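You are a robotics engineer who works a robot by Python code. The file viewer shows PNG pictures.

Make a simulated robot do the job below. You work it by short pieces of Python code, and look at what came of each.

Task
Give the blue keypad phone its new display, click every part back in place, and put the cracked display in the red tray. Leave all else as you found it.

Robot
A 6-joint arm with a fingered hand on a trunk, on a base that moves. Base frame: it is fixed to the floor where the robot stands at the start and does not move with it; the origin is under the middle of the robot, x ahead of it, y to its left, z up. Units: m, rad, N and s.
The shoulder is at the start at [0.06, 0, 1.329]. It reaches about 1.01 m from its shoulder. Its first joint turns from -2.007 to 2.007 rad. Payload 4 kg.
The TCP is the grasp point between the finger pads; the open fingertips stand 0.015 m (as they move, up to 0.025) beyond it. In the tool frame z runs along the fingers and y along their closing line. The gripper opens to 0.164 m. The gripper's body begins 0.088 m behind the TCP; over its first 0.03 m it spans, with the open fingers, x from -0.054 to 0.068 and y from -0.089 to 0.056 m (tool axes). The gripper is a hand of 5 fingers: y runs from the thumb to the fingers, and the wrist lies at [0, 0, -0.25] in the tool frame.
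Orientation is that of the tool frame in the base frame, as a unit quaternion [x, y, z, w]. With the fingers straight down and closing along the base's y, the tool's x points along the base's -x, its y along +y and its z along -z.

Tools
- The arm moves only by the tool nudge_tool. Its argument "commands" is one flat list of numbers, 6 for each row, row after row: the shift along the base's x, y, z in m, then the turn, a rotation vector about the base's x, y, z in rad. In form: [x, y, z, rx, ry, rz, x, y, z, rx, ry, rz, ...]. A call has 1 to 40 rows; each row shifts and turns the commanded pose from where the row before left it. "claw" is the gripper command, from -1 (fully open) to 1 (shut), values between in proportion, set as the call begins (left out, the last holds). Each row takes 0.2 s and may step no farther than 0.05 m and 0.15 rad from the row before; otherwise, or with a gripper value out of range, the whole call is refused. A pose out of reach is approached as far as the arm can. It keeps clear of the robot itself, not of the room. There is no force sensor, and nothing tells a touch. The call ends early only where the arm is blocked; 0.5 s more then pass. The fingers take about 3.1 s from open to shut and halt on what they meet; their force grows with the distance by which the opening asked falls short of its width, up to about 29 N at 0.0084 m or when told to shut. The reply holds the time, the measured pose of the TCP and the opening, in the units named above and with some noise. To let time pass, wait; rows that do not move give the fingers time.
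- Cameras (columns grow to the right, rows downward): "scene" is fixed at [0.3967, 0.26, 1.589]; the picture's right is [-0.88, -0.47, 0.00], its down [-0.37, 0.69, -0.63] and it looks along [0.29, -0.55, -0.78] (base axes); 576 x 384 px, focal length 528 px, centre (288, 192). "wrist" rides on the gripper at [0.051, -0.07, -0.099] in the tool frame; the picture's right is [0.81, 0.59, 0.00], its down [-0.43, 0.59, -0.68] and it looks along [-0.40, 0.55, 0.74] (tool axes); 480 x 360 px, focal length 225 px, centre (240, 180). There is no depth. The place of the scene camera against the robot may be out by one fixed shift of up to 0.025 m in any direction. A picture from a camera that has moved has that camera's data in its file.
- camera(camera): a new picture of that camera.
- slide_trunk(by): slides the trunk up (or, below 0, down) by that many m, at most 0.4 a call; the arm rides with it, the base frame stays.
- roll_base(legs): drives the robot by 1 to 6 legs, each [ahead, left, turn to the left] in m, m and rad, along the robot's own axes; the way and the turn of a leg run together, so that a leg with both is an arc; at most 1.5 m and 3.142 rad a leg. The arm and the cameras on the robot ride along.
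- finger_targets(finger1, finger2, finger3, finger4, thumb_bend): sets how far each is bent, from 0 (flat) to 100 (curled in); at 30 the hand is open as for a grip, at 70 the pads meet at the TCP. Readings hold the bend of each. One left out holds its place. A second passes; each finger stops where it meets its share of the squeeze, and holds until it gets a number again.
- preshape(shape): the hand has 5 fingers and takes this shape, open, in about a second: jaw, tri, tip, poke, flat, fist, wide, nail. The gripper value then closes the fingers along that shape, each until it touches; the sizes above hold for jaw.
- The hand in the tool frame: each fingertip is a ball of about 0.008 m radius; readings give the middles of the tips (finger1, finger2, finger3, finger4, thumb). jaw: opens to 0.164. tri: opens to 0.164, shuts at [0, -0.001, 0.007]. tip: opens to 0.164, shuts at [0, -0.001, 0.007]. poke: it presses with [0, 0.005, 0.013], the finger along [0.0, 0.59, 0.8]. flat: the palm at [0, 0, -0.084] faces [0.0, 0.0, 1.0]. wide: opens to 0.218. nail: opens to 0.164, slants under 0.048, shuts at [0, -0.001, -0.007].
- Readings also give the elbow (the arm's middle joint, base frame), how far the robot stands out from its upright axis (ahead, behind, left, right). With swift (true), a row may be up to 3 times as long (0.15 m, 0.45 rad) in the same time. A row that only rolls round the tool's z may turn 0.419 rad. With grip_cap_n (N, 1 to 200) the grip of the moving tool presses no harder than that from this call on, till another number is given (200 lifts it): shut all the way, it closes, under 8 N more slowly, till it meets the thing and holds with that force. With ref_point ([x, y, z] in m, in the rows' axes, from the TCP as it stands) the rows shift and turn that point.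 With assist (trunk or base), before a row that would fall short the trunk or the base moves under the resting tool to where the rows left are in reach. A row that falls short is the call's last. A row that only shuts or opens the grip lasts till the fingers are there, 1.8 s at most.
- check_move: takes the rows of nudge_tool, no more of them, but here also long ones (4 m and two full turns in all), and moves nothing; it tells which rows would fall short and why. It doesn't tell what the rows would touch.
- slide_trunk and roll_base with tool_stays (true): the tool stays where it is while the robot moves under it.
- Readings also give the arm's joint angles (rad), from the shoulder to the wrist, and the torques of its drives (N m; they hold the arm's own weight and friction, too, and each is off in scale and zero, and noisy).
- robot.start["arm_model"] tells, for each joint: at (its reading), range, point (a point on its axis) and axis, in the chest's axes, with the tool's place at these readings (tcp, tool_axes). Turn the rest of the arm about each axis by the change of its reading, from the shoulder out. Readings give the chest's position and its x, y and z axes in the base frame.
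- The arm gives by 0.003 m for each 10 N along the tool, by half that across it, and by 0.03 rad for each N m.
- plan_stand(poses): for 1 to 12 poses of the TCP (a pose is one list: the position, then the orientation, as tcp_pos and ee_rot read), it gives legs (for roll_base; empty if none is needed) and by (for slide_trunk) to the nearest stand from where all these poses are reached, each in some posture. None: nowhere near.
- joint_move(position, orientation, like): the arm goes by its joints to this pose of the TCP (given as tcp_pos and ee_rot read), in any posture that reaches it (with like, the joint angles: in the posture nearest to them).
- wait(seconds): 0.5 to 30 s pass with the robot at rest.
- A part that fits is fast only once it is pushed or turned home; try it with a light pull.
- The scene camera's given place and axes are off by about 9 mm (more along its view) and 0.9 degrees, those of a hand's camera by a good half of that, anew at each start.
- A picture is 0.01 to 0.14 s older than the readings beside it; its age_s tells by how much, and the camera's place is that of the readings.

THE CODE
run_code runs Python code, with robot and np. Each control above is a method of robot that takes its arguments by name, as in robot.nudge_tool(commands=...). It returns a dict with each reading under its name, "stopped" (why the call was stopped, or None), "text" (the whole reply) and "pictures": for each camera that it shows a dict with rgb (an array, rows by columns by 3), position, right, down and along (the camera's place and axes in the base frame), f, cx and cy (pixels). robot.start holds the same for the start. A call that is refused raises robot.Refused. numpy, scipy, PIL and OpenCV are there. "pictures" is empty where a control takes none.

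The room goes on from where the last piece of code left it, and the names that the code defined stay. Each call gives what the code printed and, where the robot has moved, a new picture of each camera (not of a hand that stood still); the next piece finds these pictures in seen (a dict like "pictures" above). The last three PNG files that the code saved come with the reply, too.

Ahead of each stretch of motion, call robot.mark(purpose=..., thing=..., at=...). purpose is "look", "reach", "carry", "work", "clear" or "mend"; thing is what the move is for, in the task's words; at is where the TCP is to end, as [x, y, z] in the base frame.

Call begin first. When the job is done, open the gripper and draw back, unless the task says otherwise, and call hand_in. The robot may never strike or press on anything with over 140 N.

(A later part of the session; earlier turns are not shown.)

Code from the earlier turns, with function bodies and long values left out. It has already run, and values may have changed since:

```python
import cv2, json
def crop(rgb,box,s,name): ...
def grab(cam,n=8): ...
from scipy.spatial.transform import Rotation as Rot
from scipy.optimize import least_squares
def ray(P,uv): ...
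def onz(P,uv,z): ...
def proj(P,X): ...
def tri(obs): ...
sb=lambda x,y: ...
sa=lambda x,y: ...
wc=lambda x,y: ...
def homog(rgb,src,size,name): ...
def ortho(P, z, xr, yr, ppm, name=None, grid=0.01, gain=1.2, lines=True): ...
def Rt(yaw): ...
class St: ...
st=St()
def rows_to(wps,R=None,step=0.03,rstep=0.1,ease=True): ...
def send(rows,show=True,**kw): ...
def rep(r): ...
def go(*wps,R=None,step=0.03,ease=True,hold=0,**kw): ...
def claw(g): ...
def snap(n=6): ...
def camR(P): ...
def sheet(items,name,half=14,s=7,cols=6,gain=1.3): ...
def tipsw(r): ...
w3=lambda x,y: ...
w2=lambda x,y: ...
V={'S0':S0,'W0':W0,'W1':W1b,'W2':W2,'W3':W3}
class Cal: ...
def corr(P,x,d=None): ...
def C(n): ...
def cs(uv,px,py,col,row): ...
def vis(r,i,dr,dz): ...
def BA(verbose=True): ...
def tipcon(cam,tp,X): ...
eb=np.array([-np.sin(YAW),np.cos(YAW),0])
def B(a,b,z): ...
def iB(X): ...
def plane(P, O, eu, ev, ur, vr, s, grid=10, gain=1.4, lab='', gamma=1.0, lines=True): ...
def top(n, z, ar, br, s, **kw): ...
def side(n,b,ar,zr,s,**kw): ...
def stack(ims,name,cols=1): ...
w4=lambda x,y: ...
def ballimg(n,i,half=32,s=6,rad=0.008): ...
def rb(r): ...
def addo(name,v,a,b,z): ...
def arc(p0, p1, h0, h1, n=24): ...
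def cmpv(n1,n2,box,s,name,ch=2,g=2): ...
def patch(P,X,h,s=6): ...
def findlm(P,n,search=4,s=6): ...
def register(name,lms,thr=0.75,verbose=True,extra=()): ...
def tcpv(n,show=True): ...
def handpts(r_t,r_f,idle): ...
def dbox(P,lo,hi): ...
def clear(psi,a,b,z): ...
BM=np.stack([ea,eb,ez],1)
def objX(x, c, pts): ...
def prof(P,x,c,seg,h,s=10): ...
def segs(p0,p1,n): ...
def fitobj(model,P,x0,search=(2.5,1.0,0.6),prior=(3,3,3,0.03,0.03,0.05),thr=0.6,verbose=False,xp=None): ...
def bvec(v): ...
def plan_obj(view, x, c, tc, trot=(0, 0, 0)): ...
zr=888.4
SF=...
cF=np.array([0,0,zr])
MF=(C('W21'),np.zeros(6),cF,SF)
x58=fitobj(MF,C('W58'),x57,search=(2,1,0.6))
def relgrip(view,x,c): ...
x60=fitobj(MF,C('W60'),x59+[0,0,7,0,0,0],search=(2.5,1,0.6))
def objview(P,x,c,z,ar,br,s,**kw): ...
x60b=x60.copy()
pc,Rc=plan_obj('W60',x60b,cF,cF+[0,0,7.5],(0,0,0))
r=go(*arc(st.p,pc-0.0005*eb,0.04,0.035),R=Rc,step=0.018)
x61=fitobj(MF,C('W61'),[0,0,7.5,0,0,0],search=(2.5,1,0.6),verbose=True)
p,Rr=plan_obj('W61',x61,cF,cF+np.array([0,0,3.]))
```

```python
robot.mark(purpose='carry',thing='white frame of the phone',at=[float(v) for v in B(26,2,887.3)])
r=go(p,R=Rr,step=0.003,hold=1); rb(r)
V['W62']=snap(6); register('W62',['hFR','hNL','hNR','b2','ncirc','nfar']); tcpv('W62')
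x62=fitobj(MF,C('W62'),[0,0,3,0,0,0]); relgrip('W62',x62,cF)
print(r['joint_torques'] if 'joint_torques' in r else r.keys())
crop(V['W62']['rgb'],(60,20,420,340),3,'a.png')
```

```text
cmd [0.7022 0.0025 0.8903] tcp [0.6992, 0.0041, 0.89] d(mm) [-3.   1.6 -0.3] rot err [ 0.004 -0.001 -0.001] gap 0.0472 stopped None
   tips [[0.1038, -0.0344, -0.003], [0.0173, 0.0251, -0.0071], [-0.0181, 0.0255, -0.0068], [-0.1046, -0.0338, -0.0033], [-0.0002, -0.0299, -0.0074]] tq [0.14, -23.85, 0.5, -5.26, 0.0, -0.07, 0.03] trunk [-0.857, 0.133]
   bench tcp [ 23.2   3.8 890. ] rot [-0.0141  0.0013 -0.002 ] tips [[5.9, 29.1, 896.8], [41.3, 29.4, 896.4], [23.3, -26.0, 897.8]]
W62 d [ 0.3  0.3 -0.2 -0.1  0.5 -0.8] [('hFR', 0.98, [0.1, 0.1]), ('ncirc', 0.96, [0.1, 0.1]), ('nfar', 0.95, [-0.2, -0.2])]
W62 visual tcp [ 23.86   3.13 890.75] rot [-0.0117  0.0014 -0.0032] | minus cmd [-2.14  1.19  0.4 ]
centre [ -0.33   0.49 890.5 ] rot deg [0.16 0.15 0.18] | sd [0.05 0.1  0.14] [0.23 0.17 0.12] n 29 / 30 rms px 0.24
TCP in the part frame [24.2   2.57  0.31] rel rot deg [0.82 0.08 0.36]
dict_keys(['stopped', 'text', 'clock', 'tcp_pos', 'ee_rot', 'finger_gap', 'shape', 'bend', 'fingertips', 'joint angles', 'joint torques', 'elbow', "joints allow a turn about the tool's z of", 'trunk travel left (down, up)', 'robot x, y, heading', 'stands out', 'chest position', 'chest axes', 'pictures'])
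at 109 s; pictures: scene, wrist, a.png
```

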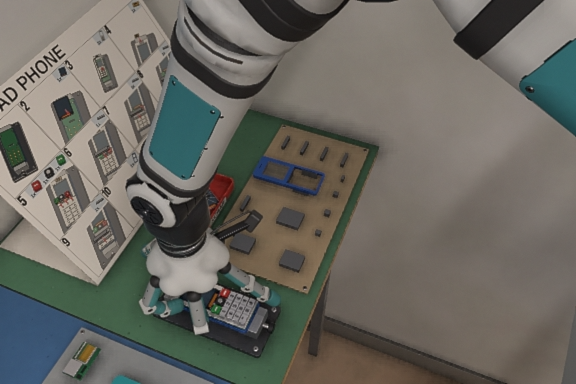

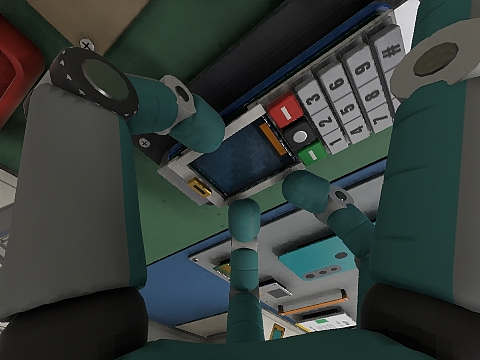

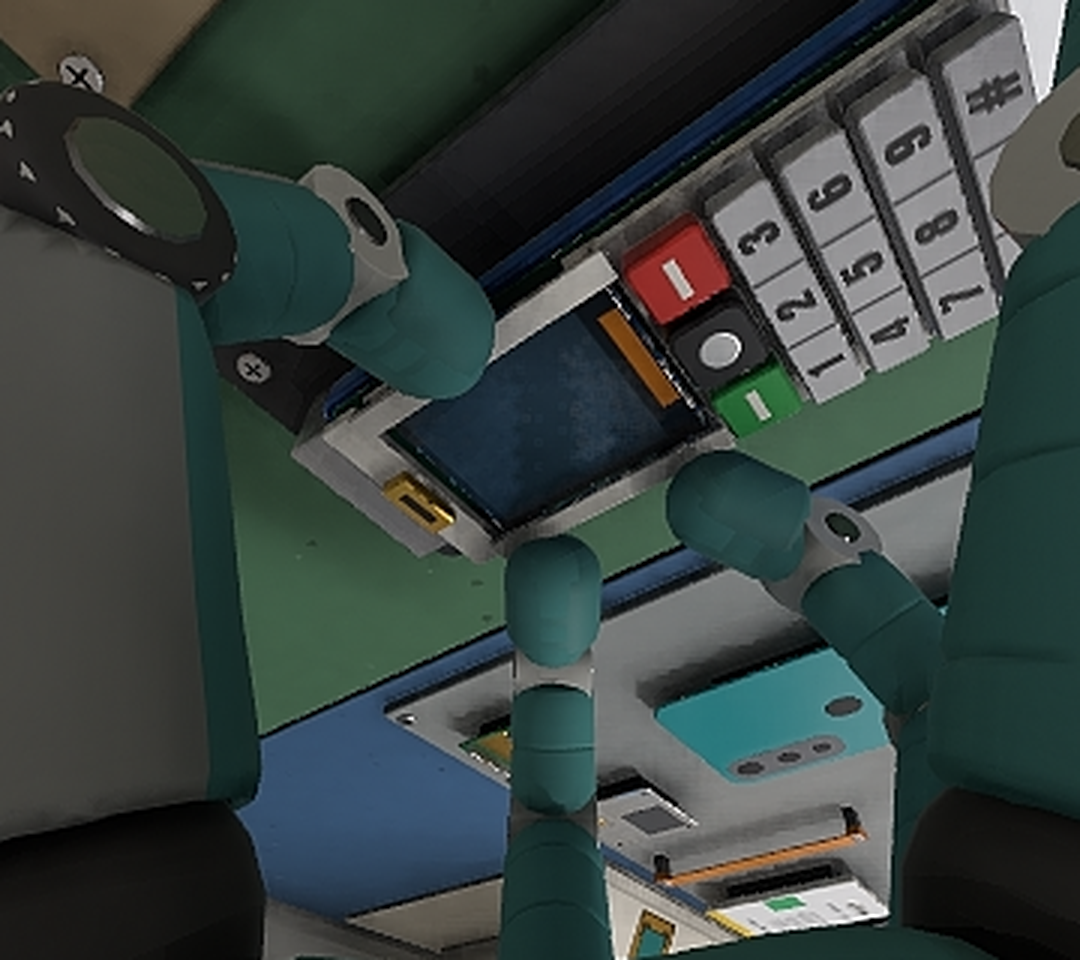

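```python
p=st.p+BM@np.array([0.3,-0.5,-2.4])*1e-3
r=go(p,step=0.0015,hold=1); rb(r)
V['W63']=snap(6); register('W63',['hFR','hNL','hNR','b2','ncirc','nfar']); tcpv('W63')
x63=fitobj(MF,C('W63'),[0,0,0.5,0,0,0]); relgrip('W63',x63,cF)
crop(V['W63']['rgb'],(140,0,420,220),4,'a.png')
```

```text
cmd [0.7025 0.002  0.8879] tcp [0.7007, 0.0025, 0.8898] d(mm) [-1.8  0.5  1.9] rot err [ 0.004 -0.001 -0.001] gap 0.0473 stopped None
   tips [[0.1038, -0.0344, -0.003], [0.0173, 0.0251, -0.0071], [-0.0181, 0.0255, -0.0068], [-0.1046, -0.0338, -0.0033], [-0.0002, -0.0299, -0.0074]] tq [0.38, -23.6, 0.8, -6.07, -0.15, -0.22, 0.1] trunk [-0.857, 0.133]
   bench tcp [ 24.5   2.1 889.8] rot [-0.0141  0.0013 -0.002 ] tips [[7.3, 27.3, 896.6], [42.7, 27.7, 896.2], [24.7, -27.7, 897.6]]
W63 d [-0.1  0.3 -0.   0.5  0.7 -0.9] [('hFR', 0.96, [0.1, 0.0]), ('ncirc', 0.97, [0.0, 0.1]), ('nfar', 0.96, [-0.2, -0.1])]
W63 visual tcp [ 24.13   2.62 889.36] rot [-0.0121  0.0008 -0.0044] | minus cmd [-2.16  1.18  1.42]
centre [ -0.08  -0.21 889.89] rot deg [-0.55  0.26 -0.04] | sd [0.03 0.06 0.09] [0.19 0.12 0.08] n 30 / 30 rms px 0.16
TCP in the part frame [24.21  2.86 -0.38] rel rot deg [0.13 0.17 0.21]
at 110 s; pictures: scene, wrist, a.png
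```

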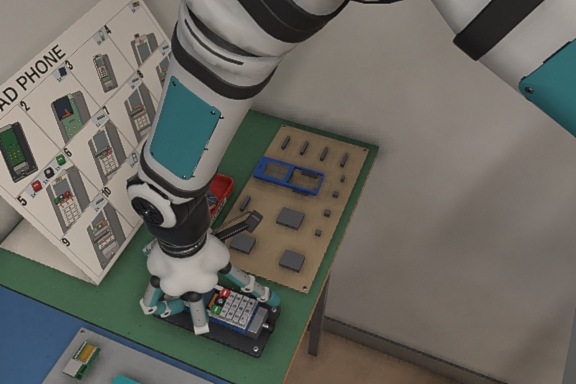

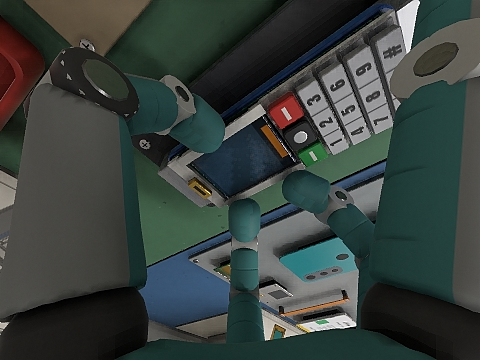

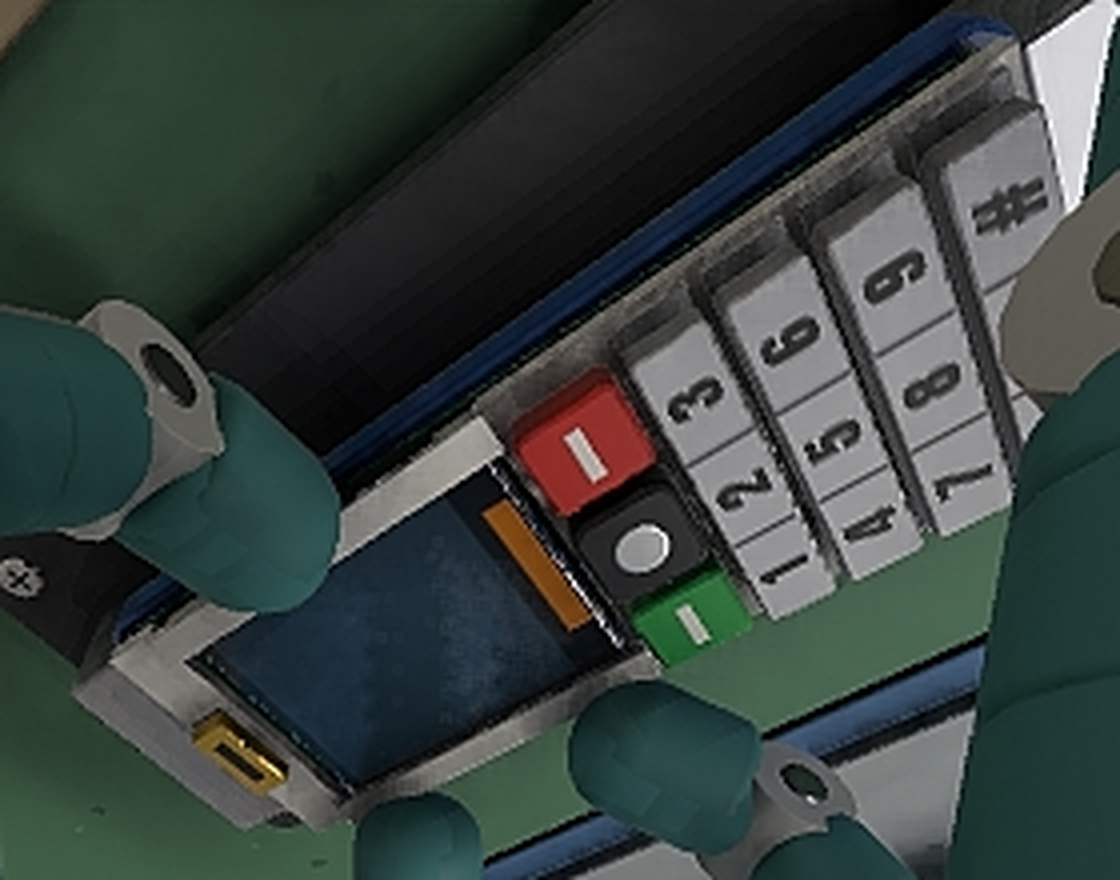

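```python
robot.mark(purpose='work',thing='white frame of the phone (press home)',at=[float(v) for v in B(24.2,2.6,887.6)])
p=st.p+BM@np.array([0,0,-4.0])*1e-3
r=go(p,step=0.0015,hold=1); rb(r)
V['W64']=snap(6); register('W64',['hFR','hNL','hNR','b2','ncirc','nfar']); tcpv('W64')
x64=fitobj(MF,C('W64'),[0,0,0.5,0,0,0]); relgrip('W64',x64,cF)
crop(V['W64']['rgb'],(140,0,420,220),4,'a.png')
```

```text
cmd [0.7025 0.002  0.8839] tcp [0.7005, 0.0042, 0.8879] d(mm) [-2.   2.2  4. ] rot err [ 0.004 -0.003 -0.001] gap 0.0471 stopped None
   tips [[0.1038, -0.0344, -0.003], [0.0191, 0.0246, -0.0078], [-0.0168, 0.0256, -0.0077], [-0.1046, -0.0338, -0.0033], [-0.0003, -0.0315, -0.0074]] tq [0.34, -19.88, -0.16, -5.09, -0.09, -0.83, 0.01] trunk [-0.857, 0.133]
   bench tcp [ 24.5   3.8 887.9] rot [-0.014  -0.0007 -0.002 ] tips [[5.4, 28.6, 895.4], [41.3, 29.5, 895.2], [24.7, -27.6, 895.7]]
W64 d [ 0.1  0.3  0.8  0.4  0.3 -0. ] [('hFR', 0.98, [-0.0, 0.1]), ('ncirc', 0.97, [0.1, 0.1]), ('nfar', 0.96, [-0.1, -0.2])]
W64 visual tcp [ 24.23   3.31 887.65] rot [-0.0113  0.0006 -0.0053] | minus cmd [-2.07  1.87  3.71]
centre [ -0.23  -0.25 889.13] rot deg [-0.2   0.6  -0.08] | sd [0.03 0.08 0.1 ] [0.25 0.14 0.11] n 28 / 30 rms px 0.22
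TCP in the part frame [24.47  3.59 -1.2 ] rel rot deg [0.39 0.55 0.23]
at 111 s; pictures: scene, wrist, a.png
```

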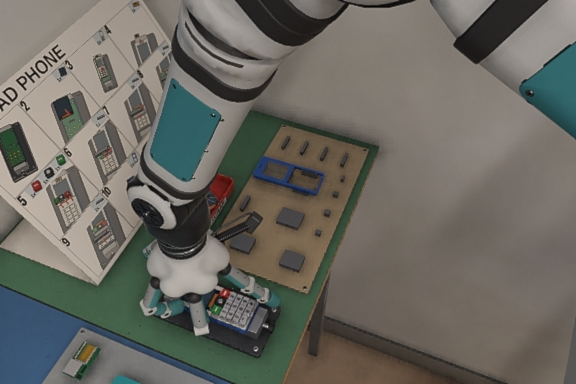

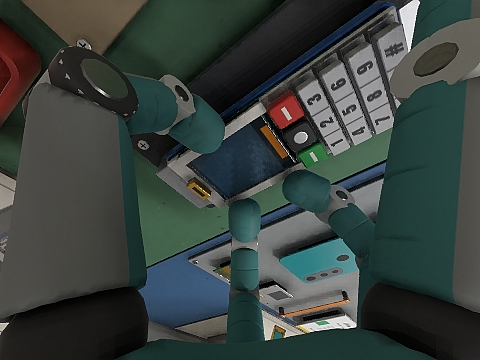

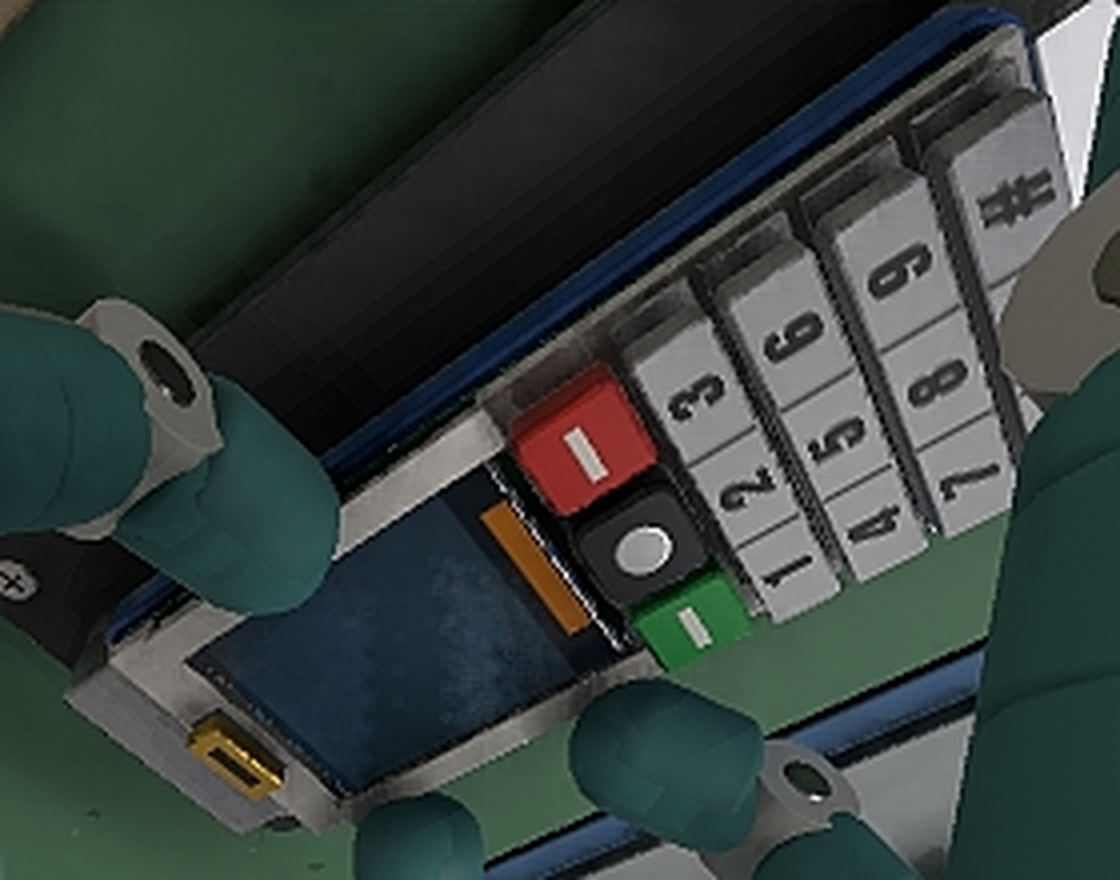

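```python
p=st.p+BM@np.array([0,-0.3,-3.5])*1e-3
Rn=Rot.from_rotvec(bvec([0,-0.015,0]))*st.R
r=go(p,R=Rn,step=0.0015,hold=1); rb(r)
V['W65']=snap(6); register('W65',['hFR','hNL','hNR','b2','ncirc','nfar']); tcpv('W65')
x65=fitobj(MF,C('W65'),[0,0,0.5,0,0,0]); relgrip('W65',x65,cF)
crop(V['W65']['rgb'],(140,0,420,220),4,'a.png')
```

```text
cmd [0.7026 0.0017 0.8804] tcp [0.7006, 0.004, 0.8875] d(mm) [-2.   2.3  7.1] rot err [-0.001 -0.003 -0.002] gap 0.0478 stopped None
   tips [[0.1038, -0.0344, -0.003], [0.0191, 0.0246, -0.0078], [-0.0168, 0.0256, -0.0077], [-0.1046, -0.0338, -0.0033], [0.0005, -0.0308, -0.008]] tq [1.31, -18.34, 0.98, -5.2, -0.21, -1.15, 0.04] trunk [-0.857, 0.133]
   bench tcp [ 24.5   3.6 887.5] rot [-0.0173 -0.0148 -0.004 ] tips [[5.4, 28.4, 894.6], [41.4, 29.3, 894.9], [23.8, -27.0, 896.1]]
W65 d [ 0.   0.4  0.2 -0.4 -0.2  0.8] [('hFR', 0.97, [-0.0, 0.1]), ('ncirc', 0.96, [0.1, -0.1]), ('nfar', 0.96, [-0.1, -0.0])]
W65 visual tcp [ 24.23   3.25 887.31] rot [-0.0137 -0.0119 -0.0046] | minus cmd [-2.07  2.11  6.86]
centre [ -0.25  -0.15 889.22] rot deg [-0.14  0.67 -0.06] | sd [0.03 0.08 0.1 ] [0.23 0.14 0.11] n 27 / 30 rms px 0.21
TCP in the part frame [24.5   3.44 -1.62] rel rot deg [0.58 1.33 0.2 ]
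at 112 s; pictures: scene, wrist, a.png
```

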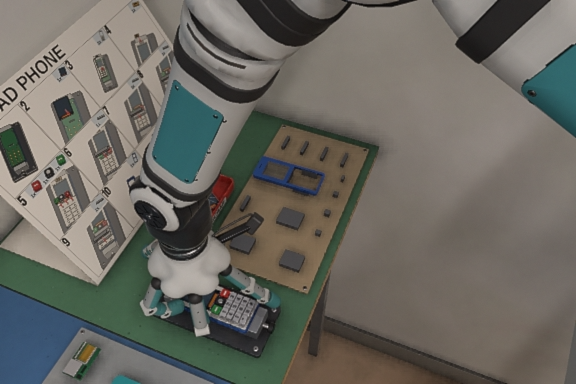

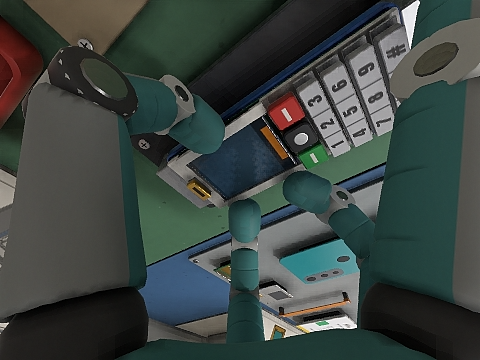

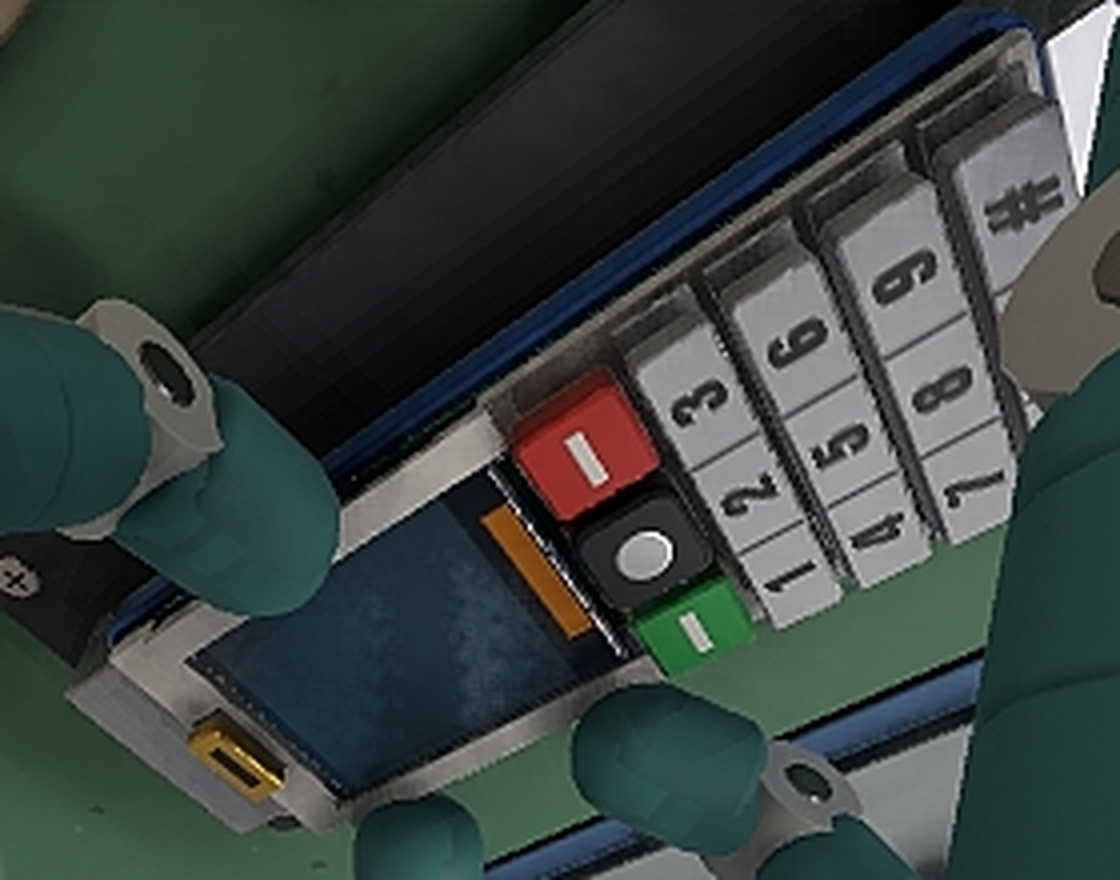

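```python
for n in V:
    if n.startswith('W'):
        print(n,np.round(iB(V[n]['cmd'][0]),1),end=' | ')
ims=[top('W65',886,(-70,70),(-32,32),9),top('W21',886,(-70,70),(-32,32),9)]
stack(ims,'a.png')
ims=[side('W65',-23.2,(-70,70),(872,900),9),side('W21',-23.2,(-70,70),(872,900),9),side('W61',-23.2,(-70,70),(872,900),9)]
stack(ims,'b.png')
```

```text
Traceback (most recent call last):
  File "code86", line 3, in <module>
    print(n,np.round(iB(V[n]['cmd'][0]),1),end=' | ')
                        ~~~~^^^^^^^
KeyError: 'cmd'
at 112 s; pictures: none, as the robot has not moved
```

```python
for n in V:
    if n.startswith('W'):
        print(n,np.round(iB(V[n]['position']),0),end=' | ')
ims=[top('W65',886,(-70,70),(-32,32),9),top('W21',886,(-70,70),(-32,32),9)]
stack(ims,'a.png')
ims=[side('W65',-23.2,(-70,70),(872,900),9),side('W21',-23.2,(-70,70),(872,900),9),side('W61',-23.2,(-70,70),(872,900),9)]
stack(ims,'b.png')
```

```text
W0 [-388. -355. 1156.] | W1 [-262. -336. 1156.] | W2 [-120. -252. 1083.] | W3 [ -90. -128. 1048.] | W4 [ -51.  -67. 1019.] | W5 [-51. -66. 994.] | W6 [-51. -66. 994.] | W7 [ -52.  -66. 1005.] | W8 [ -52. -347.  982.] | W9 [ -53. -347.  976.] | W10 [ -52. -345.  972.] | W11 [ -53. -346.  971.] | W12 [ -60. -132. 1025.] | W13 [ -32.  -65. 1006.] | W14 [-31. -63. 993.] | W15 [-30. -64. 995.] | W16 [ -30.  -65. 1000.] | W17 [ -31.  -63. 1010.] | W18 [-26. -68. 995.] | W19 [-25. -69. 989.] | W20 [-26. -66. 990.] | W21 [-26. -66. 988.] | W22 [-27. -66. 989.] | W23 [-26. -67. 986.] | W24 [-26. -67. 986.] | W25 [-26. -67. 986.] | W26 [-26. -67. 987.] | W27 [-26. -66. 992.] | W28 [ -26. -263.  969.] | W29 [ -27. -262.  967.] | W30 [ -27. -262.  966.] | W31 [ -27. -262.  979.] | W32 [ -44. -100. 1019.] | W33 [-28. -68. 991.] | W34 [-27. -68. 985.] |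 W35 [-24. -68. 985.] | W36 [-26. -68. 992.] | W37 [  39. -209.  971.] | W38 [  39. -209.  971.] | W39 [  39. -209.  965.] | W40 [-124. -190.  980.] | W41 [-122. -191.  964.] | W42 [-122. -191.  964.] | W43 [-122. -190.  971.] | W44 [-25. -63. 995.] | W45 [-27. -63. 991.] | W46 [-24. -63. 988.] | W47 [-27. -62. 987.] | W48 [-26. -63. 987.] | W49 [-27. -63. 985.] | W50 [-26. -62. 989.] | W51 [-24. -62. 991.] | W52 [-26. -63. 987.] | W53 [-26. -63. 986.] | W54 [-28. -68. 992.] | W55 [-27. -69. 985.] | W56 [-30. -68. 988.] | W57 [ -25. -262.  980.] | W58 [ -25. -263.  966.] | W59 [ -27. -263.  966.] | W60 [ -26. -263.  975.] | W61 [-26. -65. 997.] | W62 [-27. -66. 991.] | W63 [-26. -66. 989.] | W64 [-26. -65. 987.] | W65 [-28. -65. 987.] |
at 112 s; pictures: a.png, b.png
```

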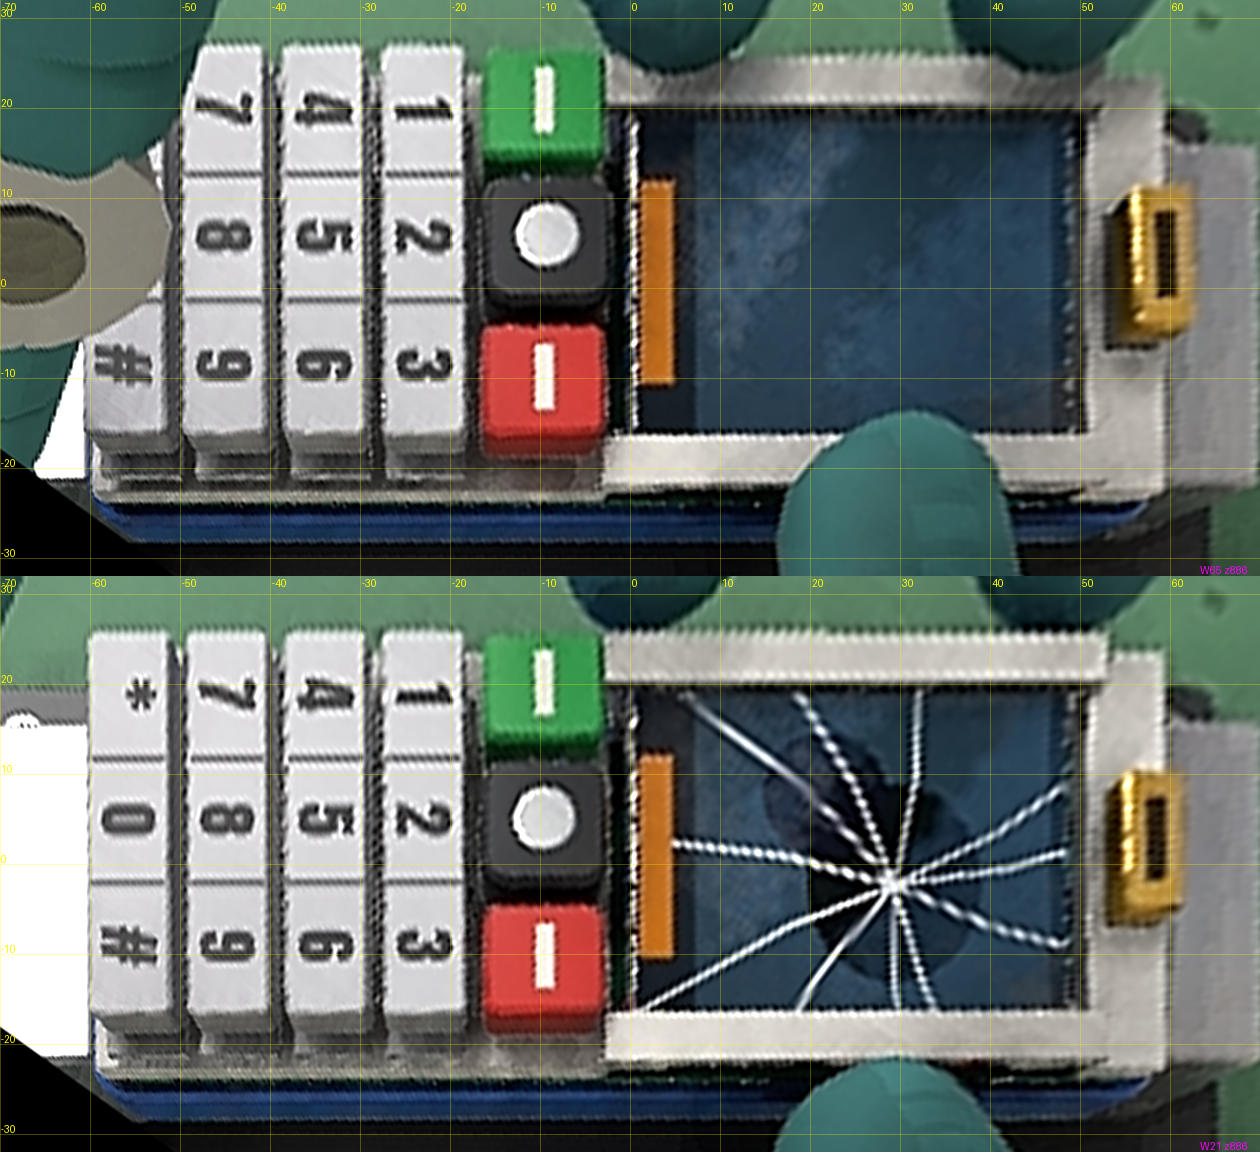

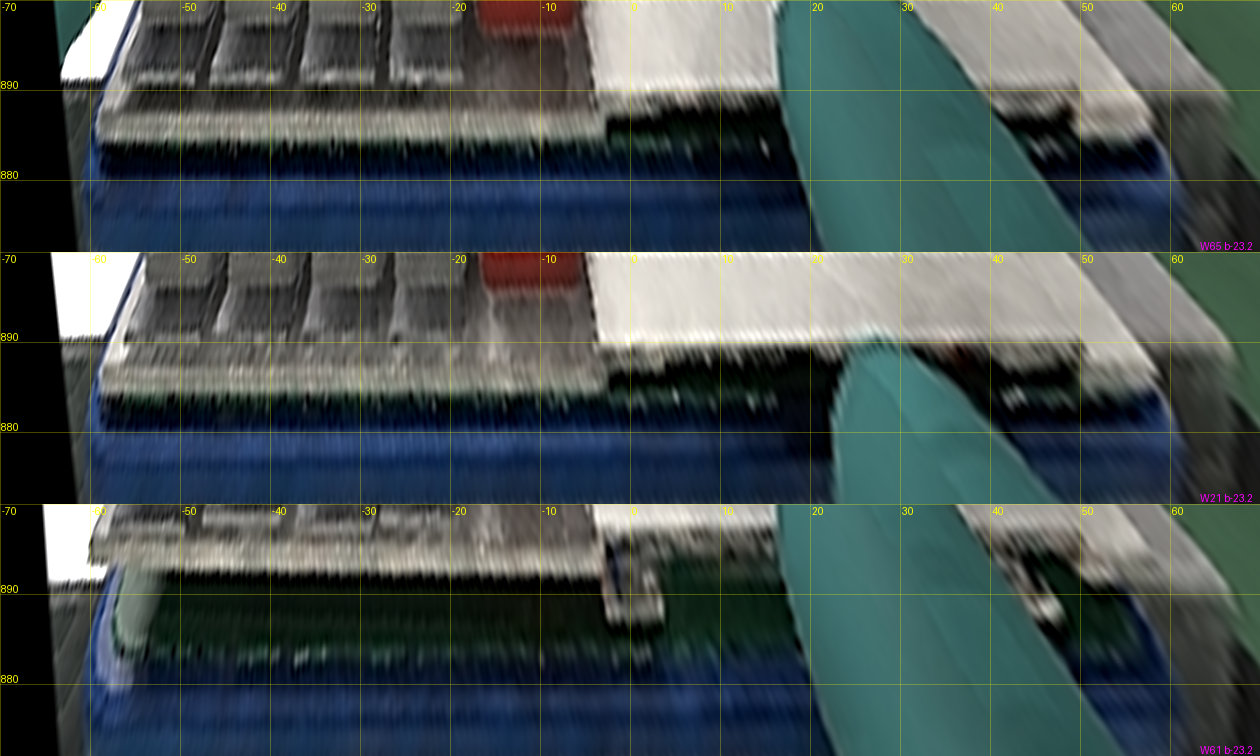

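```python
Pr,xr,c,S=MF
for k,s in enumerate(S): print(k,[np.round(x,1).tolist() if hasattr(x,'__len__') else x for x in s])
x=fitobj(MF,C('W65'),[0,0,0.5,0,0,0],verbose=True)
print([n for n in V if V[n].get('rgb') is Pr.get('rgb')], xr)
```

```text
0 [[-52.8, 6.1, 893.4], [1.0, 0.0, 0.0], np.float64(6.0)]
1 [[-52.8, -6.7, 893.4], [1.0, 0.0, 0.0], np.float64(6.0)]
2 [[-48.8, -8.5, 893.4], [0.0, 1.0, 0.0], np.float64(17.0)]
3 [[-48.8, 8.5, 893.4], [0.0, 1.0, 0.0], np.float64(17.0)]
4 [[-42.9, 6.1, 893.4], [1.0, 0.0, 0.0], np.float64(6.0)]
5 [[-42.9, -6.7, 893.4], [1.0, 0.0, 0.0], np.float64(6.0)]
6 [[-38.9, -8.5, 893.4], [0.0, 1.0, 0.0], np.float64(17.0)]
7 [[-38.9, 8.5, 893.4], [0.0, 1.0, 0.0], np.float64(17.0)]
8 [[-32.8, 6.1, 893.4], [1.0, 0.0, 0.0], np.float64(6.0)]
9 [[-32.8, -6.7, 893.4], [1.0, 0.0, 0.0], np.float64(6.0)]
10 [[-28.8, -8.5, 893.4], [0.0, 1.0, 0.0], np.float64(17.0)]
11 [[-28.8, 8.5, 893.4], [0.0, 1.0, 0.0], np.float64(17.0)]
12 [[-22.8, 6.1, 893.4], [1.0, 0.0, 0.0], np.float64(6.0)]
13 [[-22.8, -6.7, 893.4], [1.0, 0.0, 0.0], np.float64(6.0)]
14 [[-18.8, -8.5, 893.4], [0.0, 1.0, 0.0], np.float64(17.0)]
15 [[-18.8, 8.5, 893.4], [0.0, 1.0, 0.0], np.float64(17.0)]
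16 [[-10.3, 13.5, 893.4], [0.0, 1.0, 0.0], np.float64(6.0)]
17 [[-10.3, -14.2, 893.4], [0.0, 1.0, 0.0], np.float64(5.5)]
18 [[2.0, -18.0, 888.4], [1.0, 0.0, 0.0], np.float64(8.0)]
19 [[10.0, -18.0, 888.4], [1.0, 0.0, 0.0], np.float64(8.0)]
20 [[45.0, -18.0, 888.4], [1.0, 0.0, 0.0], np.float64(6.0)]
21 [[5.0, -23.4, 888.4], [1.0, 0.0, 0.0], np.float64(14.0)]
22 [[26.5, 23.0, 888.4], [1.0, 0.0, 0.0], np.float64(13.0)]
23 [[7.0, 17.9, 888.4], [1.0, 0.0, 0.0], np.float64(16.0)]
24 [[23.0, 17.9, 888.4], [1.0, 0.0, 0.0], np.float64(16.0)]
25 [[39.0, 17.9, 888.4], [1.0, 0.0, 0.0], np.float64(16.0)]
26 [[55.3, 0.0, 890.3], [0.0, 1.0, 0.0], np.float64(7.0)]
27 [[57.6, -15.5, 887.4], [0.0, 1.0, 0.0], np.float64(11.0)]
28 [[54.5, -8.6, 889.3], [1.0, 0.0, 0.0], np.float64(3.0)]
29 [[54.5, 7.2, 890.3], [1.0, 0.0, 0.0], np.float64(3.0)]
centre [ -0.25  -0.15 889.22] rot deg [-0.14  0.67 -0.06] | sd [0.03 0.08 0.1 ] [0.23 0.14 0.11] n 27 / 30 rms px 0.21
[(1, -0.36), (2, -0.09), (3, -0.13), (4, 0.08), (5, -0.03), (6, 0.04), (7, 0.16), (8, 0.23), (9, 0.13), (10, -0.06), (11, 0.1), (12, 0.31), (13, 0.19), (14, -0.13), (15, -0.13), (16, 0.15), (17, 0.31), (18, -0.3), (19, -0.19), (20, 0.09), (21, -0.16), (22, 0.16), (23, -0.36), (24, -0.07), (25, -0.18), (27, -0.01), (28, 0.47)]
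['W21'] [0. 0. 0. 0. 0. 0.]
at 112 s; pictures: none, as the robot has not moved
```

```python
def samp(P,X,blur=0.6):
    key=('_g',blur)
    im=cv2.GaussianBlur(np.sqrt(np.asarray(P['rgb'],np.float32).clip(0)+4),(0,0),blur)
    return im
def lookup(im,P,X):
    from scipy.ndimage import map_coordinates
    uv=proj(P,X)-0.5
    return np.stack([map_coordinates(im[...,k],[uv[:,1],uv[:,0]],order=3,mode='nearest',prefilter=False) for k in range(3)],1)
def grid(ar,br,z,d=0.4):
    A,Bb=np.meshgrid(np.arange(ar[0],ar[1],d),np.arange(br[0],br[1],d)); return np.c_[A.ravel(),Bb.ravel(),np.full(A.size,z)]
def dense(ref,new,patches,free=(0,1,2,5),x0=None,blur=0.5,c=None,prior=(2,2,3,.03,.03,.03)):
    P0,P1=C(ref),C(new); i0,i1=samp(P0,None,blur),samp(P1,None,blur)
    pts=np.concatenate(patches); idx=np.concatenate([np.full(len(p),k) for k,p in enumerate(patches)])
    c=pts.mean(0) if c is None else np.array(c,float)
    T=lookup(i0,P0,objX(np.zeros(6),c,pts)); free=list(free)
    def full(y):
        x=np.zeros(6) if x0 is None else np.array(x0,float); x[free]=y; return x
    def f(y):
        I=lookup(i1,P1,objX(full(y),c,pts)); out=[]
        for k in range(len(patches)):
            a=T[idx==k]-T[idx==k].mean(0); b=I[idx==k]-I[idx==k].mean(0)
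            out.append((b*a.std()/b.std()-a).ravel())
        return np.r_[np.concatenate(out)/0.3/4,y/np.array(prior)[free]]
    so=least_squares(f,(np.zeros(6) if x0 is None else np.array(x0,float))[free]+1e-3*np.array([1,1,1,.01,.01,.01])[free],loss='soft_l1',f_scale=0.3,x_scale=np.array([1,1,1,.02,.02,.02])[free],diff_step=None)
    x=full(so.x); return np.r_[np.round(x[:3],2),np.round(np.degrees(x[3:]),2)], round(float(np.sqrt(np.mean(so.fun**2))),3)
rows={'123':(-27.5,-19.5),'456':(-37.5,-29.5),'789':(-46,-39.5)}
for new in ['W13','W23','W63','W64','W65']:
    print(new)
    for k,ar in rows.items():
        print('  ',k,dense('W21',new,[grid(ar,(-18,20.5),893.4)]))
    print('   rgb keys',dense('W21',new,[grid((-15,-5),(-18,20.5),893.4)]))
    print('   rails',dense('W21',new,[grid((-3,12),(-22,-16.5),888.4),grid((42,49),(-22,-16.5),888.4),grid((0,48),(16.5,20),888.4),grid((18,33),(20,25),888.4)]))
```

```text
W13
   123 (array([ 0.02, -0.04,  0.  ,  0.  ,  0.  , -0.25]), 0.289)
   456 (array([ 0.03, -0.03, -0.01,  0.  ,  0.  , -0.03]), 0.287)
   789 (array([ 0.02, -0.04, -0.01,  0.  ,  0.  ,  0.05]), 0.127)
   rgb keys (array([ 0.01, -0.02, -0.  ,  0.  ,  0.  , -0.01]), 0.247)
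   rails (array([ 0.01, -0.04, -0.  ,  0.  ,  0.  , -0.07]), 0.374)
W23
   123 (array([ 0.02,  0.  , -0.  ,  0.  ,  0.  , -0.07]), 0.193)
   456 (array([ 0.03,  0.  , -0.  ,  0.  ,  0.  ,  0.  ]), 0.212)
   789 (array([ 0.04,  0.  , -0.  ,  0.  ,  0.  ,  0.03]), 0.107)
   rgb keys (array([0., 0., 0., 0., 0., 0.]), 0.184)
   rails (array([-0.  , -0.  , -0.01,  0.  ,  0.  , -0.  ]), 0.635)
W63
   123 (array([-0.1 ,  0.58,  0.39,  0.  ,  0.  ,  0.04]), 0.343)
   456 (array([-0.19,  0.67,  0.38,  0.  ,  0.  ,  0.1 ]), 0.337)
   789 (array([-0.27,  0.56,  0.66,  0.  ,  0.  , -0.07]), 0.163)
   rgb keys (array([-0.06,  0.66,  0.06,  0.  ,  0.  ,  0.05]), 0.344)
   rails (array([ 0.09,  0.22,  0.  ,  0.  ,  0.  , -0.47]), 0.811)
W64
   123 (array([-0.12,  0.3 ,  0.18,  0.  ,  0.  , -0.09]), 0.42)
   456 (array([-0.25,  0.3 ,  0.46,  0.  ,  0.  ,  0.06]), 0.306)
   789 (array([-0.01,  0.02,  0.02,  0.  ,  0.  , -0.  ]), 0.995)
   rgb keys (array([-0.16,  0.45,  0.11,  0.  ,  0.  , -0.18]), 0.363)
   rails (array([-0.02, -0.03, -0.01,  0.  ,  0.  , -0.15]), 0.794)
W65
   123 (array([-0.17,  0.46,  0.39,  0.  ,  0.  ,  0.01]), 0.348)
   456 (array([-0.28,  0.48,  0.48,  0.  ,  0.  ,  0.04]), 0.331)
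   789 (array([-0.01,  0.01,  0.01,  0.  ,  0.  ,  0.  ]), 1.216)
   rgb keys (array([-0.11,  0.58,  0.12,  0.  ,  0.  , -0.2 ]), 0.367)
   rails (array([0., 0., 0., 0., 0., 0.]), 0.76)
at 112 s; pictures: none, as the robot has not moved
```

```python
def samp(P,X,blur=0.6):
    return cv2.GaussianBlur(np.sqrt(np.asarray(P['rgb'],np.float64).clip(0)+4),(0,0),blur)
def dense(ref,new,patches,free=(0,1,2,5),x0=None,blur=0.5,c=None,prior=(2,2,3,.03,.03,.03),it=25):
    P0,P1=C(ref),C(new); i0,i1=samp(P0,None,blur),samp(P1,None,blur)
    pts=np.concatenate(patches); idx=np.concatenate([np.full(len(p),k) for k,p in enumerate(patches)])
    c=pts.mean(0) if c is None else np.array(c,float)
    T=lookup(i0,P0,objX(np.zeros(6),c,pts)); free=list(free)
    x=np.zeros(6) if x0 is None else np.array(x0,float); pr=np.array(prior,float); h=np.array([.05,.05,.05,1e-3,1e-3,1e-3])
    def f(x):
        I=lookup(i1,P1,objX(x,c,pts)); out=[]
        for k in range(len(patches)):
            a=T[idx==k]-T[idx==k].mean(0); b=I[idx==k]-I[idx==k].mean(0)
            out.append((b*a.std()/b.std()-a).ravel())
        return np.concatenate(out)
    for _ in range(it):
        e=f(x); s=1.5*np.median(np.abs(e))+1e-6; w=1/np.sqrt(1+(e/(2*s))**2)/s/6
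        J=np.stack([(f(x+np.eye(6)[k]*h[k])-f(x-np.eye(6)[k]*h[k]))/(2*h[k]) for k in free],1)*w[:,None]
        H=J.T@J+np.diag(1/pr[free]**2); dx=-np.linalg.solve(H,J.T@(e*w)+x[free]/pr[free]**2); x[free]+=dx
        if np.abs(dx/h[free]).max()<0.05: break
    sd=np.sqrt(np.diag(np.linalg.inv(H)))
    return np.r_[np.round(x[:3],2),np.round(np.degrees(x[3:]),2)].tolist(), np.round(sd[:3],2).tolist(), round(float(s),3)
rows={'123':(-27.5,-19.5),'456':(-37.5,-29.5)}
RAILS=[grid((-3,12),(-22,-16.5),888.4),grid((43,49),(-22,-16.5),888.4),grid((0,48),(16.8,20),888.4),grid((20,31),(20,25),888.4)]
for new in ['W13','W23','W63','W64','W65']:
    print(new)
    for k,ar in rows.items():
        print('  ',k,dense('W21',new,[grid(ar,(-18,20.5),893.4)]))
    print('   rgb keys',dense('W21',new,[grid((-15,-5),(-18,20.5),893.4)]))
    print('   rails',dense('W21',new,RAILS))
```

```text
W13
   123 ([0.04, -0.02, -0.04, 0.0, 0.0, -0.15], [0.01, 0.04, 0.06], 0.124)
   456 ([0.05, -0.03, -0.04, 0.0, 0.0, -0.05], [0.01, 0.04, 0.08], 0.156)
   rgb keys ([0.04, 0.03, -0.15, 0.0, 0.0, -0.04], [0.03, 0.09, 0.18], 0.246)
   rails ([-0.01, -0.07, 0.0, 0.0, 0.0, -0.07], [0.05, 0.06, 0.1], 0.322)
W23
   123 ([0.02, 0.05, -0.07, 0.0, 0.0, -0.07], [0.0, 0.02, 0.03], 0.076)
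   456 ([0.03, 0.06, -0.08, 0.0, 0.0, -0.04], [0.01, 0.02, 0.03], 0.073)
   rgb keys ([-0.0, -0.06, 0.09, 0.0, 0.0, 0.02], [0.01, 0.06, 0.08], 0.141)
   rails ([-0.07, 0.03, -0.08, 0.0, 0.0, -0.01], [0.05, 0.06, 0.09], 0.375)
W63
   123 ([-0.05, 0.09, 1.12, 0.0, 0.0, 0.07], [0.01, 0.03, 0.04], 0.109)
   456 ([-0.09, 0.15, 1.17, 0.0, 0.0, 0.14], [0.01, 0.04, 0.06], 0.13)
   rgb keys ([-0.18, 0.22, 0.75, 0.0, 0.0, 0.06], [0.02, 0.08, 0.12], 0.168)
   rails ([0.57, 0.52, -0.19, 0.0, 0.0, -0.46], [0.07, 0.09, 0.15], 0.534)
W64
   123 ([-0.13, -0.35, 1.37, 0.0, 0.0, 0.1], [0.01, 0.04, 0.06], 0.138)
   456 ([-0.11, -0.28, 1.32, 0.0, 0.0, 0.01], [0.01, 0.04, 0.06], 0.127)
   rgb keys ([-0.31, -0.24, 1.14, 0.0, 0.0, -0.15], [0.01, 0.07, 0.11], 0.163)
   rails ([-0.29, 0.01, -0.16, 0.0, 0.0, -0.09], [0.07, 0.08, 0.12], 0.478)
W65
   123 ([-0.13, -0.28, 1.54, 0.0, 0.0, 0.06], [0.01, 0.04, 0.06], 0.156)
   456 ([-0.12, -0.19, 1.47, 0.0, 0.0, -0.01], [0.01, 0.04, 0.06], 0.141)
   rgb keys ([-0.31, -0.17, 1.27, 0.0, 0.0, -0.16], [0.02, 0.07, 0.11], 0.167)
   rails ([-0.03, 0.07, -0.06, 0.0, 0.0, -0.28], [0.08, 0.09, 0.13], 0.517)
at 112 s; pictures: none, as the robot has not moved
```

```python
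def offs(ref,new,sg,x=np.zeros(6),c=cF,se=1.6,h=0.9,s=10):
    T=prof(C(ref),np.zeros(6),c,sg,h); I=prof(C(new),x,c,sg,h+se)
    m=cv2.matchTemplate(I,T,cv2.TM_CCORR_NORMED).ravel(); w=cv2.matchTemplate(I,T,cv2.TM_CCORR).ravel()
    i=(w*np.clip(m,0,1)**2).argmax()
    if not 0<i<len(m)-1: return np.nan,0
    return (i+0.5*(w[i-1]-w[i+1])/(w[i-1]-2*w[i]+w[i+1]-1e-9)-(len(m)-1)/2)/s, m[i]
A_=np.array([1.,0,0]); B_=np.array([0,1.,0])
SG={}
for a in (0,6,12,46): SG['near in %d'%a]=(np.array([a,-18,888.4]),A_,5.)
for a in (0,6,12): SG['near out %d'%a]=(np.array([a,-23.3,888.4]),A_,5.)
for a in (2,10,20,30,40): SG['far in %d'%a]=(np.array([a,17.9,888.4]),A_,8.)
for a in (18,26): SG['far out %d'%a]=(np.array([a,23.1,888.4]),A_,6.)
for a in (-52,-42,-32,-22,-12): SG['tray bottom %d'%a]=(np.array([a,-23.2,884.2]),A_,9.)
for a in (-23,-33): 
    SG['key far %d'%a]=(np.array([a,19.2,893.4]),A_,6.); SG['key line+ %d'%a]=(np.array([a,6.1,893.4]),A_,6.); SG['key line- %d'%a]=(np.array([a,-6.7,893.4]),A_,6.)
for a in (-50,-35,-20,-5,10): SG['shell %d'%a]=(np.array([a,-25.3,884.]),A_,12.)
SG['rail end']=(np.array([-3.5,-20.5,888.4]),B_,3.)
SG['bar in']=(np.array([49.3,0,887.4]),B_,25.)
SG['bar out']=(np.array([57.6,-15.5,887.4]),B_,11.)
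SG['tray end']=(np.array([-59,-21,885.5]),B_,3.)
for k,sg in SG.items():
    print('%-16s'%k,' '.join('%s %5.2f (%.2f)'%(n,*offs('W21',n,sg)) for n in ['W13','W23','W63','W64','W65']))
ims=[top(n,885.5,(-66,10),(-30,-8),16,lines=False,gain=1.6) for n in ['W21','W23','W63','W65']]
stack(ims,'a.png')
```

```text
near in 0        W13 -0.12 (1.00) W23  0.01 (0.99) W63  0.53 (0.99) W64  0.01 (1.00) W65  0.13 (0.99)
near in 6        W13 -0.01 (0.99) W23  0.04 (0.99) W63  0.59 (1.00) W64 -0.04 (0.99) W65  0.10 (1.00)
near in 12       W13 -0.05 (0.98) W23  0.03 (0.99) W63  0.49 (1.00) W64 -0.05 (0.99) W65  0.11 (1.00)
near in 46       W13 -0.01 (0.99) W23  0.01 (0.98) W63  0.47 (0.96) W64  0.03 (0.98) W65  0.08 (0.99)
near out 0       W13  0.38 (0.86) W23  0.03 (0.98) W63  0.18 (0.88) W64 -0.01 (0.99) W65  0.13 (0.97)
near out 6       W13 -0.00 (0.94) W23  0.01 (0.98) W63  0.50 (0.99) W64 -0.05 (0.98) W65  0.10 (0.99)
near out 12      W13 -0.04 (0.92) W23  0.01 (0.95) W63  0.38 (0.93) W64 -0.03 (0.96) W65  0.10 (0.98)
far in 2         W13 -0.07 (0.99) W23  0.02 (1.00) W63  0.91 (0.92) W64 -0.08 (0.99) W65  0.19 (1.00)
far in 10        W13 -0.05 (0.96) W23 -0.00 (0.98) W63  0.74 (0.90) W64 -0.05 (0.99) W65  0.17 (0.98)
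far in 20        W13 -0.05 (0.99) W23 -0.09 (0.98) W63  0.59 (0.94) W64 -0.11 (0.98) W65  0.20 (0.99)
far in 30        W13 -0.02 (0.99) W23  0.12 (0.99) W63  0.77 (0.97) W64  0.16 (0.98) W65  0.27 (0.99)
far in 40        W13 -0.08 (0.99) W23  0.00 (0.98) W63 -0.51 (0.90) W64 -0.49 (0.94) W65 -0.09 (0.97)
far out 18       W13 -0.15 (0.98) W23 -0.05 (0.98) W63  0.68 (0.98) W64  0.01 (0.99) W65  0.16 (0.98)
far out 26       W13  0.03 (0.99) W23  0.17 (0.99) W63  0.90 (0.99) W64  0.23 (0.99) W65  0.44 (0.97)
tray bottom -52  W13 -0.05 (0.96) W23  0.12 (0.98) W63  0.61 (0.90) W64 -0.10 (0.98) W65  0.06 (0.97)
tray bottom -42  W13 -0.06 (0.97) W23  0.03 (0.99) W63  0.56 (0.90) W64 -0.13 (0.98) W65  0.04 (0.99)
tray bottom -32  W13 -0.11 (0.98) W23 -0.00 (0.99) W63  0.55 (0.91) W64 -0.10 (0.99) W65  0.01 (0.99)
tray bottom -22  W13 -0.01 (0.98) W23  0.05 (0.99) W63  0.55 (0.91) W64 -0.06 (0.98) W65  0.06 (0.99)
tray bottom -12  W13 -0.03 (0.95) W23  0.02 (0.99) W63  0.54 (0.87) W64 -0.06 (0.98) W65  0.06 (0.98)
key far -23      W13 -0.03 (0.99) W23 -0.03 (0.99) W63  1.02 (1.00) W64  0.84 (0.99) W65  1.00 (0.99)
key line+ -23    W13 -0.03 (0.98) W23  0.02 (0.99) W63  0.93 (0.99) W64  0.67 (0.99) W65  0.87 (0.99)
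key line- -23    W13 -0.03 (0.98) W23  0.03 (0.99) W63  0.79 (0.99) W64  0.49 (0.99) W65  0.67 (0.98)
key far -33      W13 -0.02 (0.98) W23 -0.06 (0.97) W63  1.07 (0.97) W64  0.86 (0.97) W65  1.03 (0.97)
key line+ -33    W13 -0.04 (0.98) W23  0.02 (0.99) W63  1.03 (0.99) W64  0.70 (0.99) W65  0.92 (0.99)
key line- -33    W13 -0.03 (0.98) W23  0.03 (0.99) W63  0.88 (0.99) W64  0.53 (0.99) W65  0.71 (0.99)
shell -50        W13  0.16 (0.97) W23  0.12 (0.98) W63  0.11 (0.92) W64  0.04 (0.96) W65  0.20 (0.95)
shell -35        W13  0.17 (0.94) W23  0.13 (0.96) W63  0.15 (0.88) W64  0.05 (0.94) W65  0.20 (0.94)
shell -20        W13  0.13 (0.96) W23  0.12 (0.95) W63  0.12 (0.90) W64  0.04 (0.93) W65  0.16 (0.93)
shell -5         W13  0.17 (0.91) W23  0.12 (0.94) W63  0.13 (0.89) W64  0.04 (0.93) W65  0.15 (0.93)
shell 10         W13  0.16 (0.89) W23  0.12 (0.91) W63  0.12 (0.91) W64  0.05 (0.90) W65  0.14 (0.92)
rail end         W13 -0.04 (0.98) W23  0.02 (1.00) W63 -0.60 (1.00) W64  0.34 (0.97) W65  0.32 (0.98)
bar in           W13 -0.16 (0.97) W23 -0.01 (0.99) W63 -0.87 (0.97) W64  0.20 (0.97) W65  0.17 (0.96)
bar out          W13 -0.18 (0.93) W23 -0.08 (0.94) W63 -1.18 (0.93) W64  0.01 (0.94) W65  0.03 (0.95)
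tray end         W13 -0.11 (0.98) W23 -0.07 (0.99) W63  0.50 (0.98) W64  0.28 (0.97) W65  0.40 (0.96)
at 112 s; pictures: a.png
```

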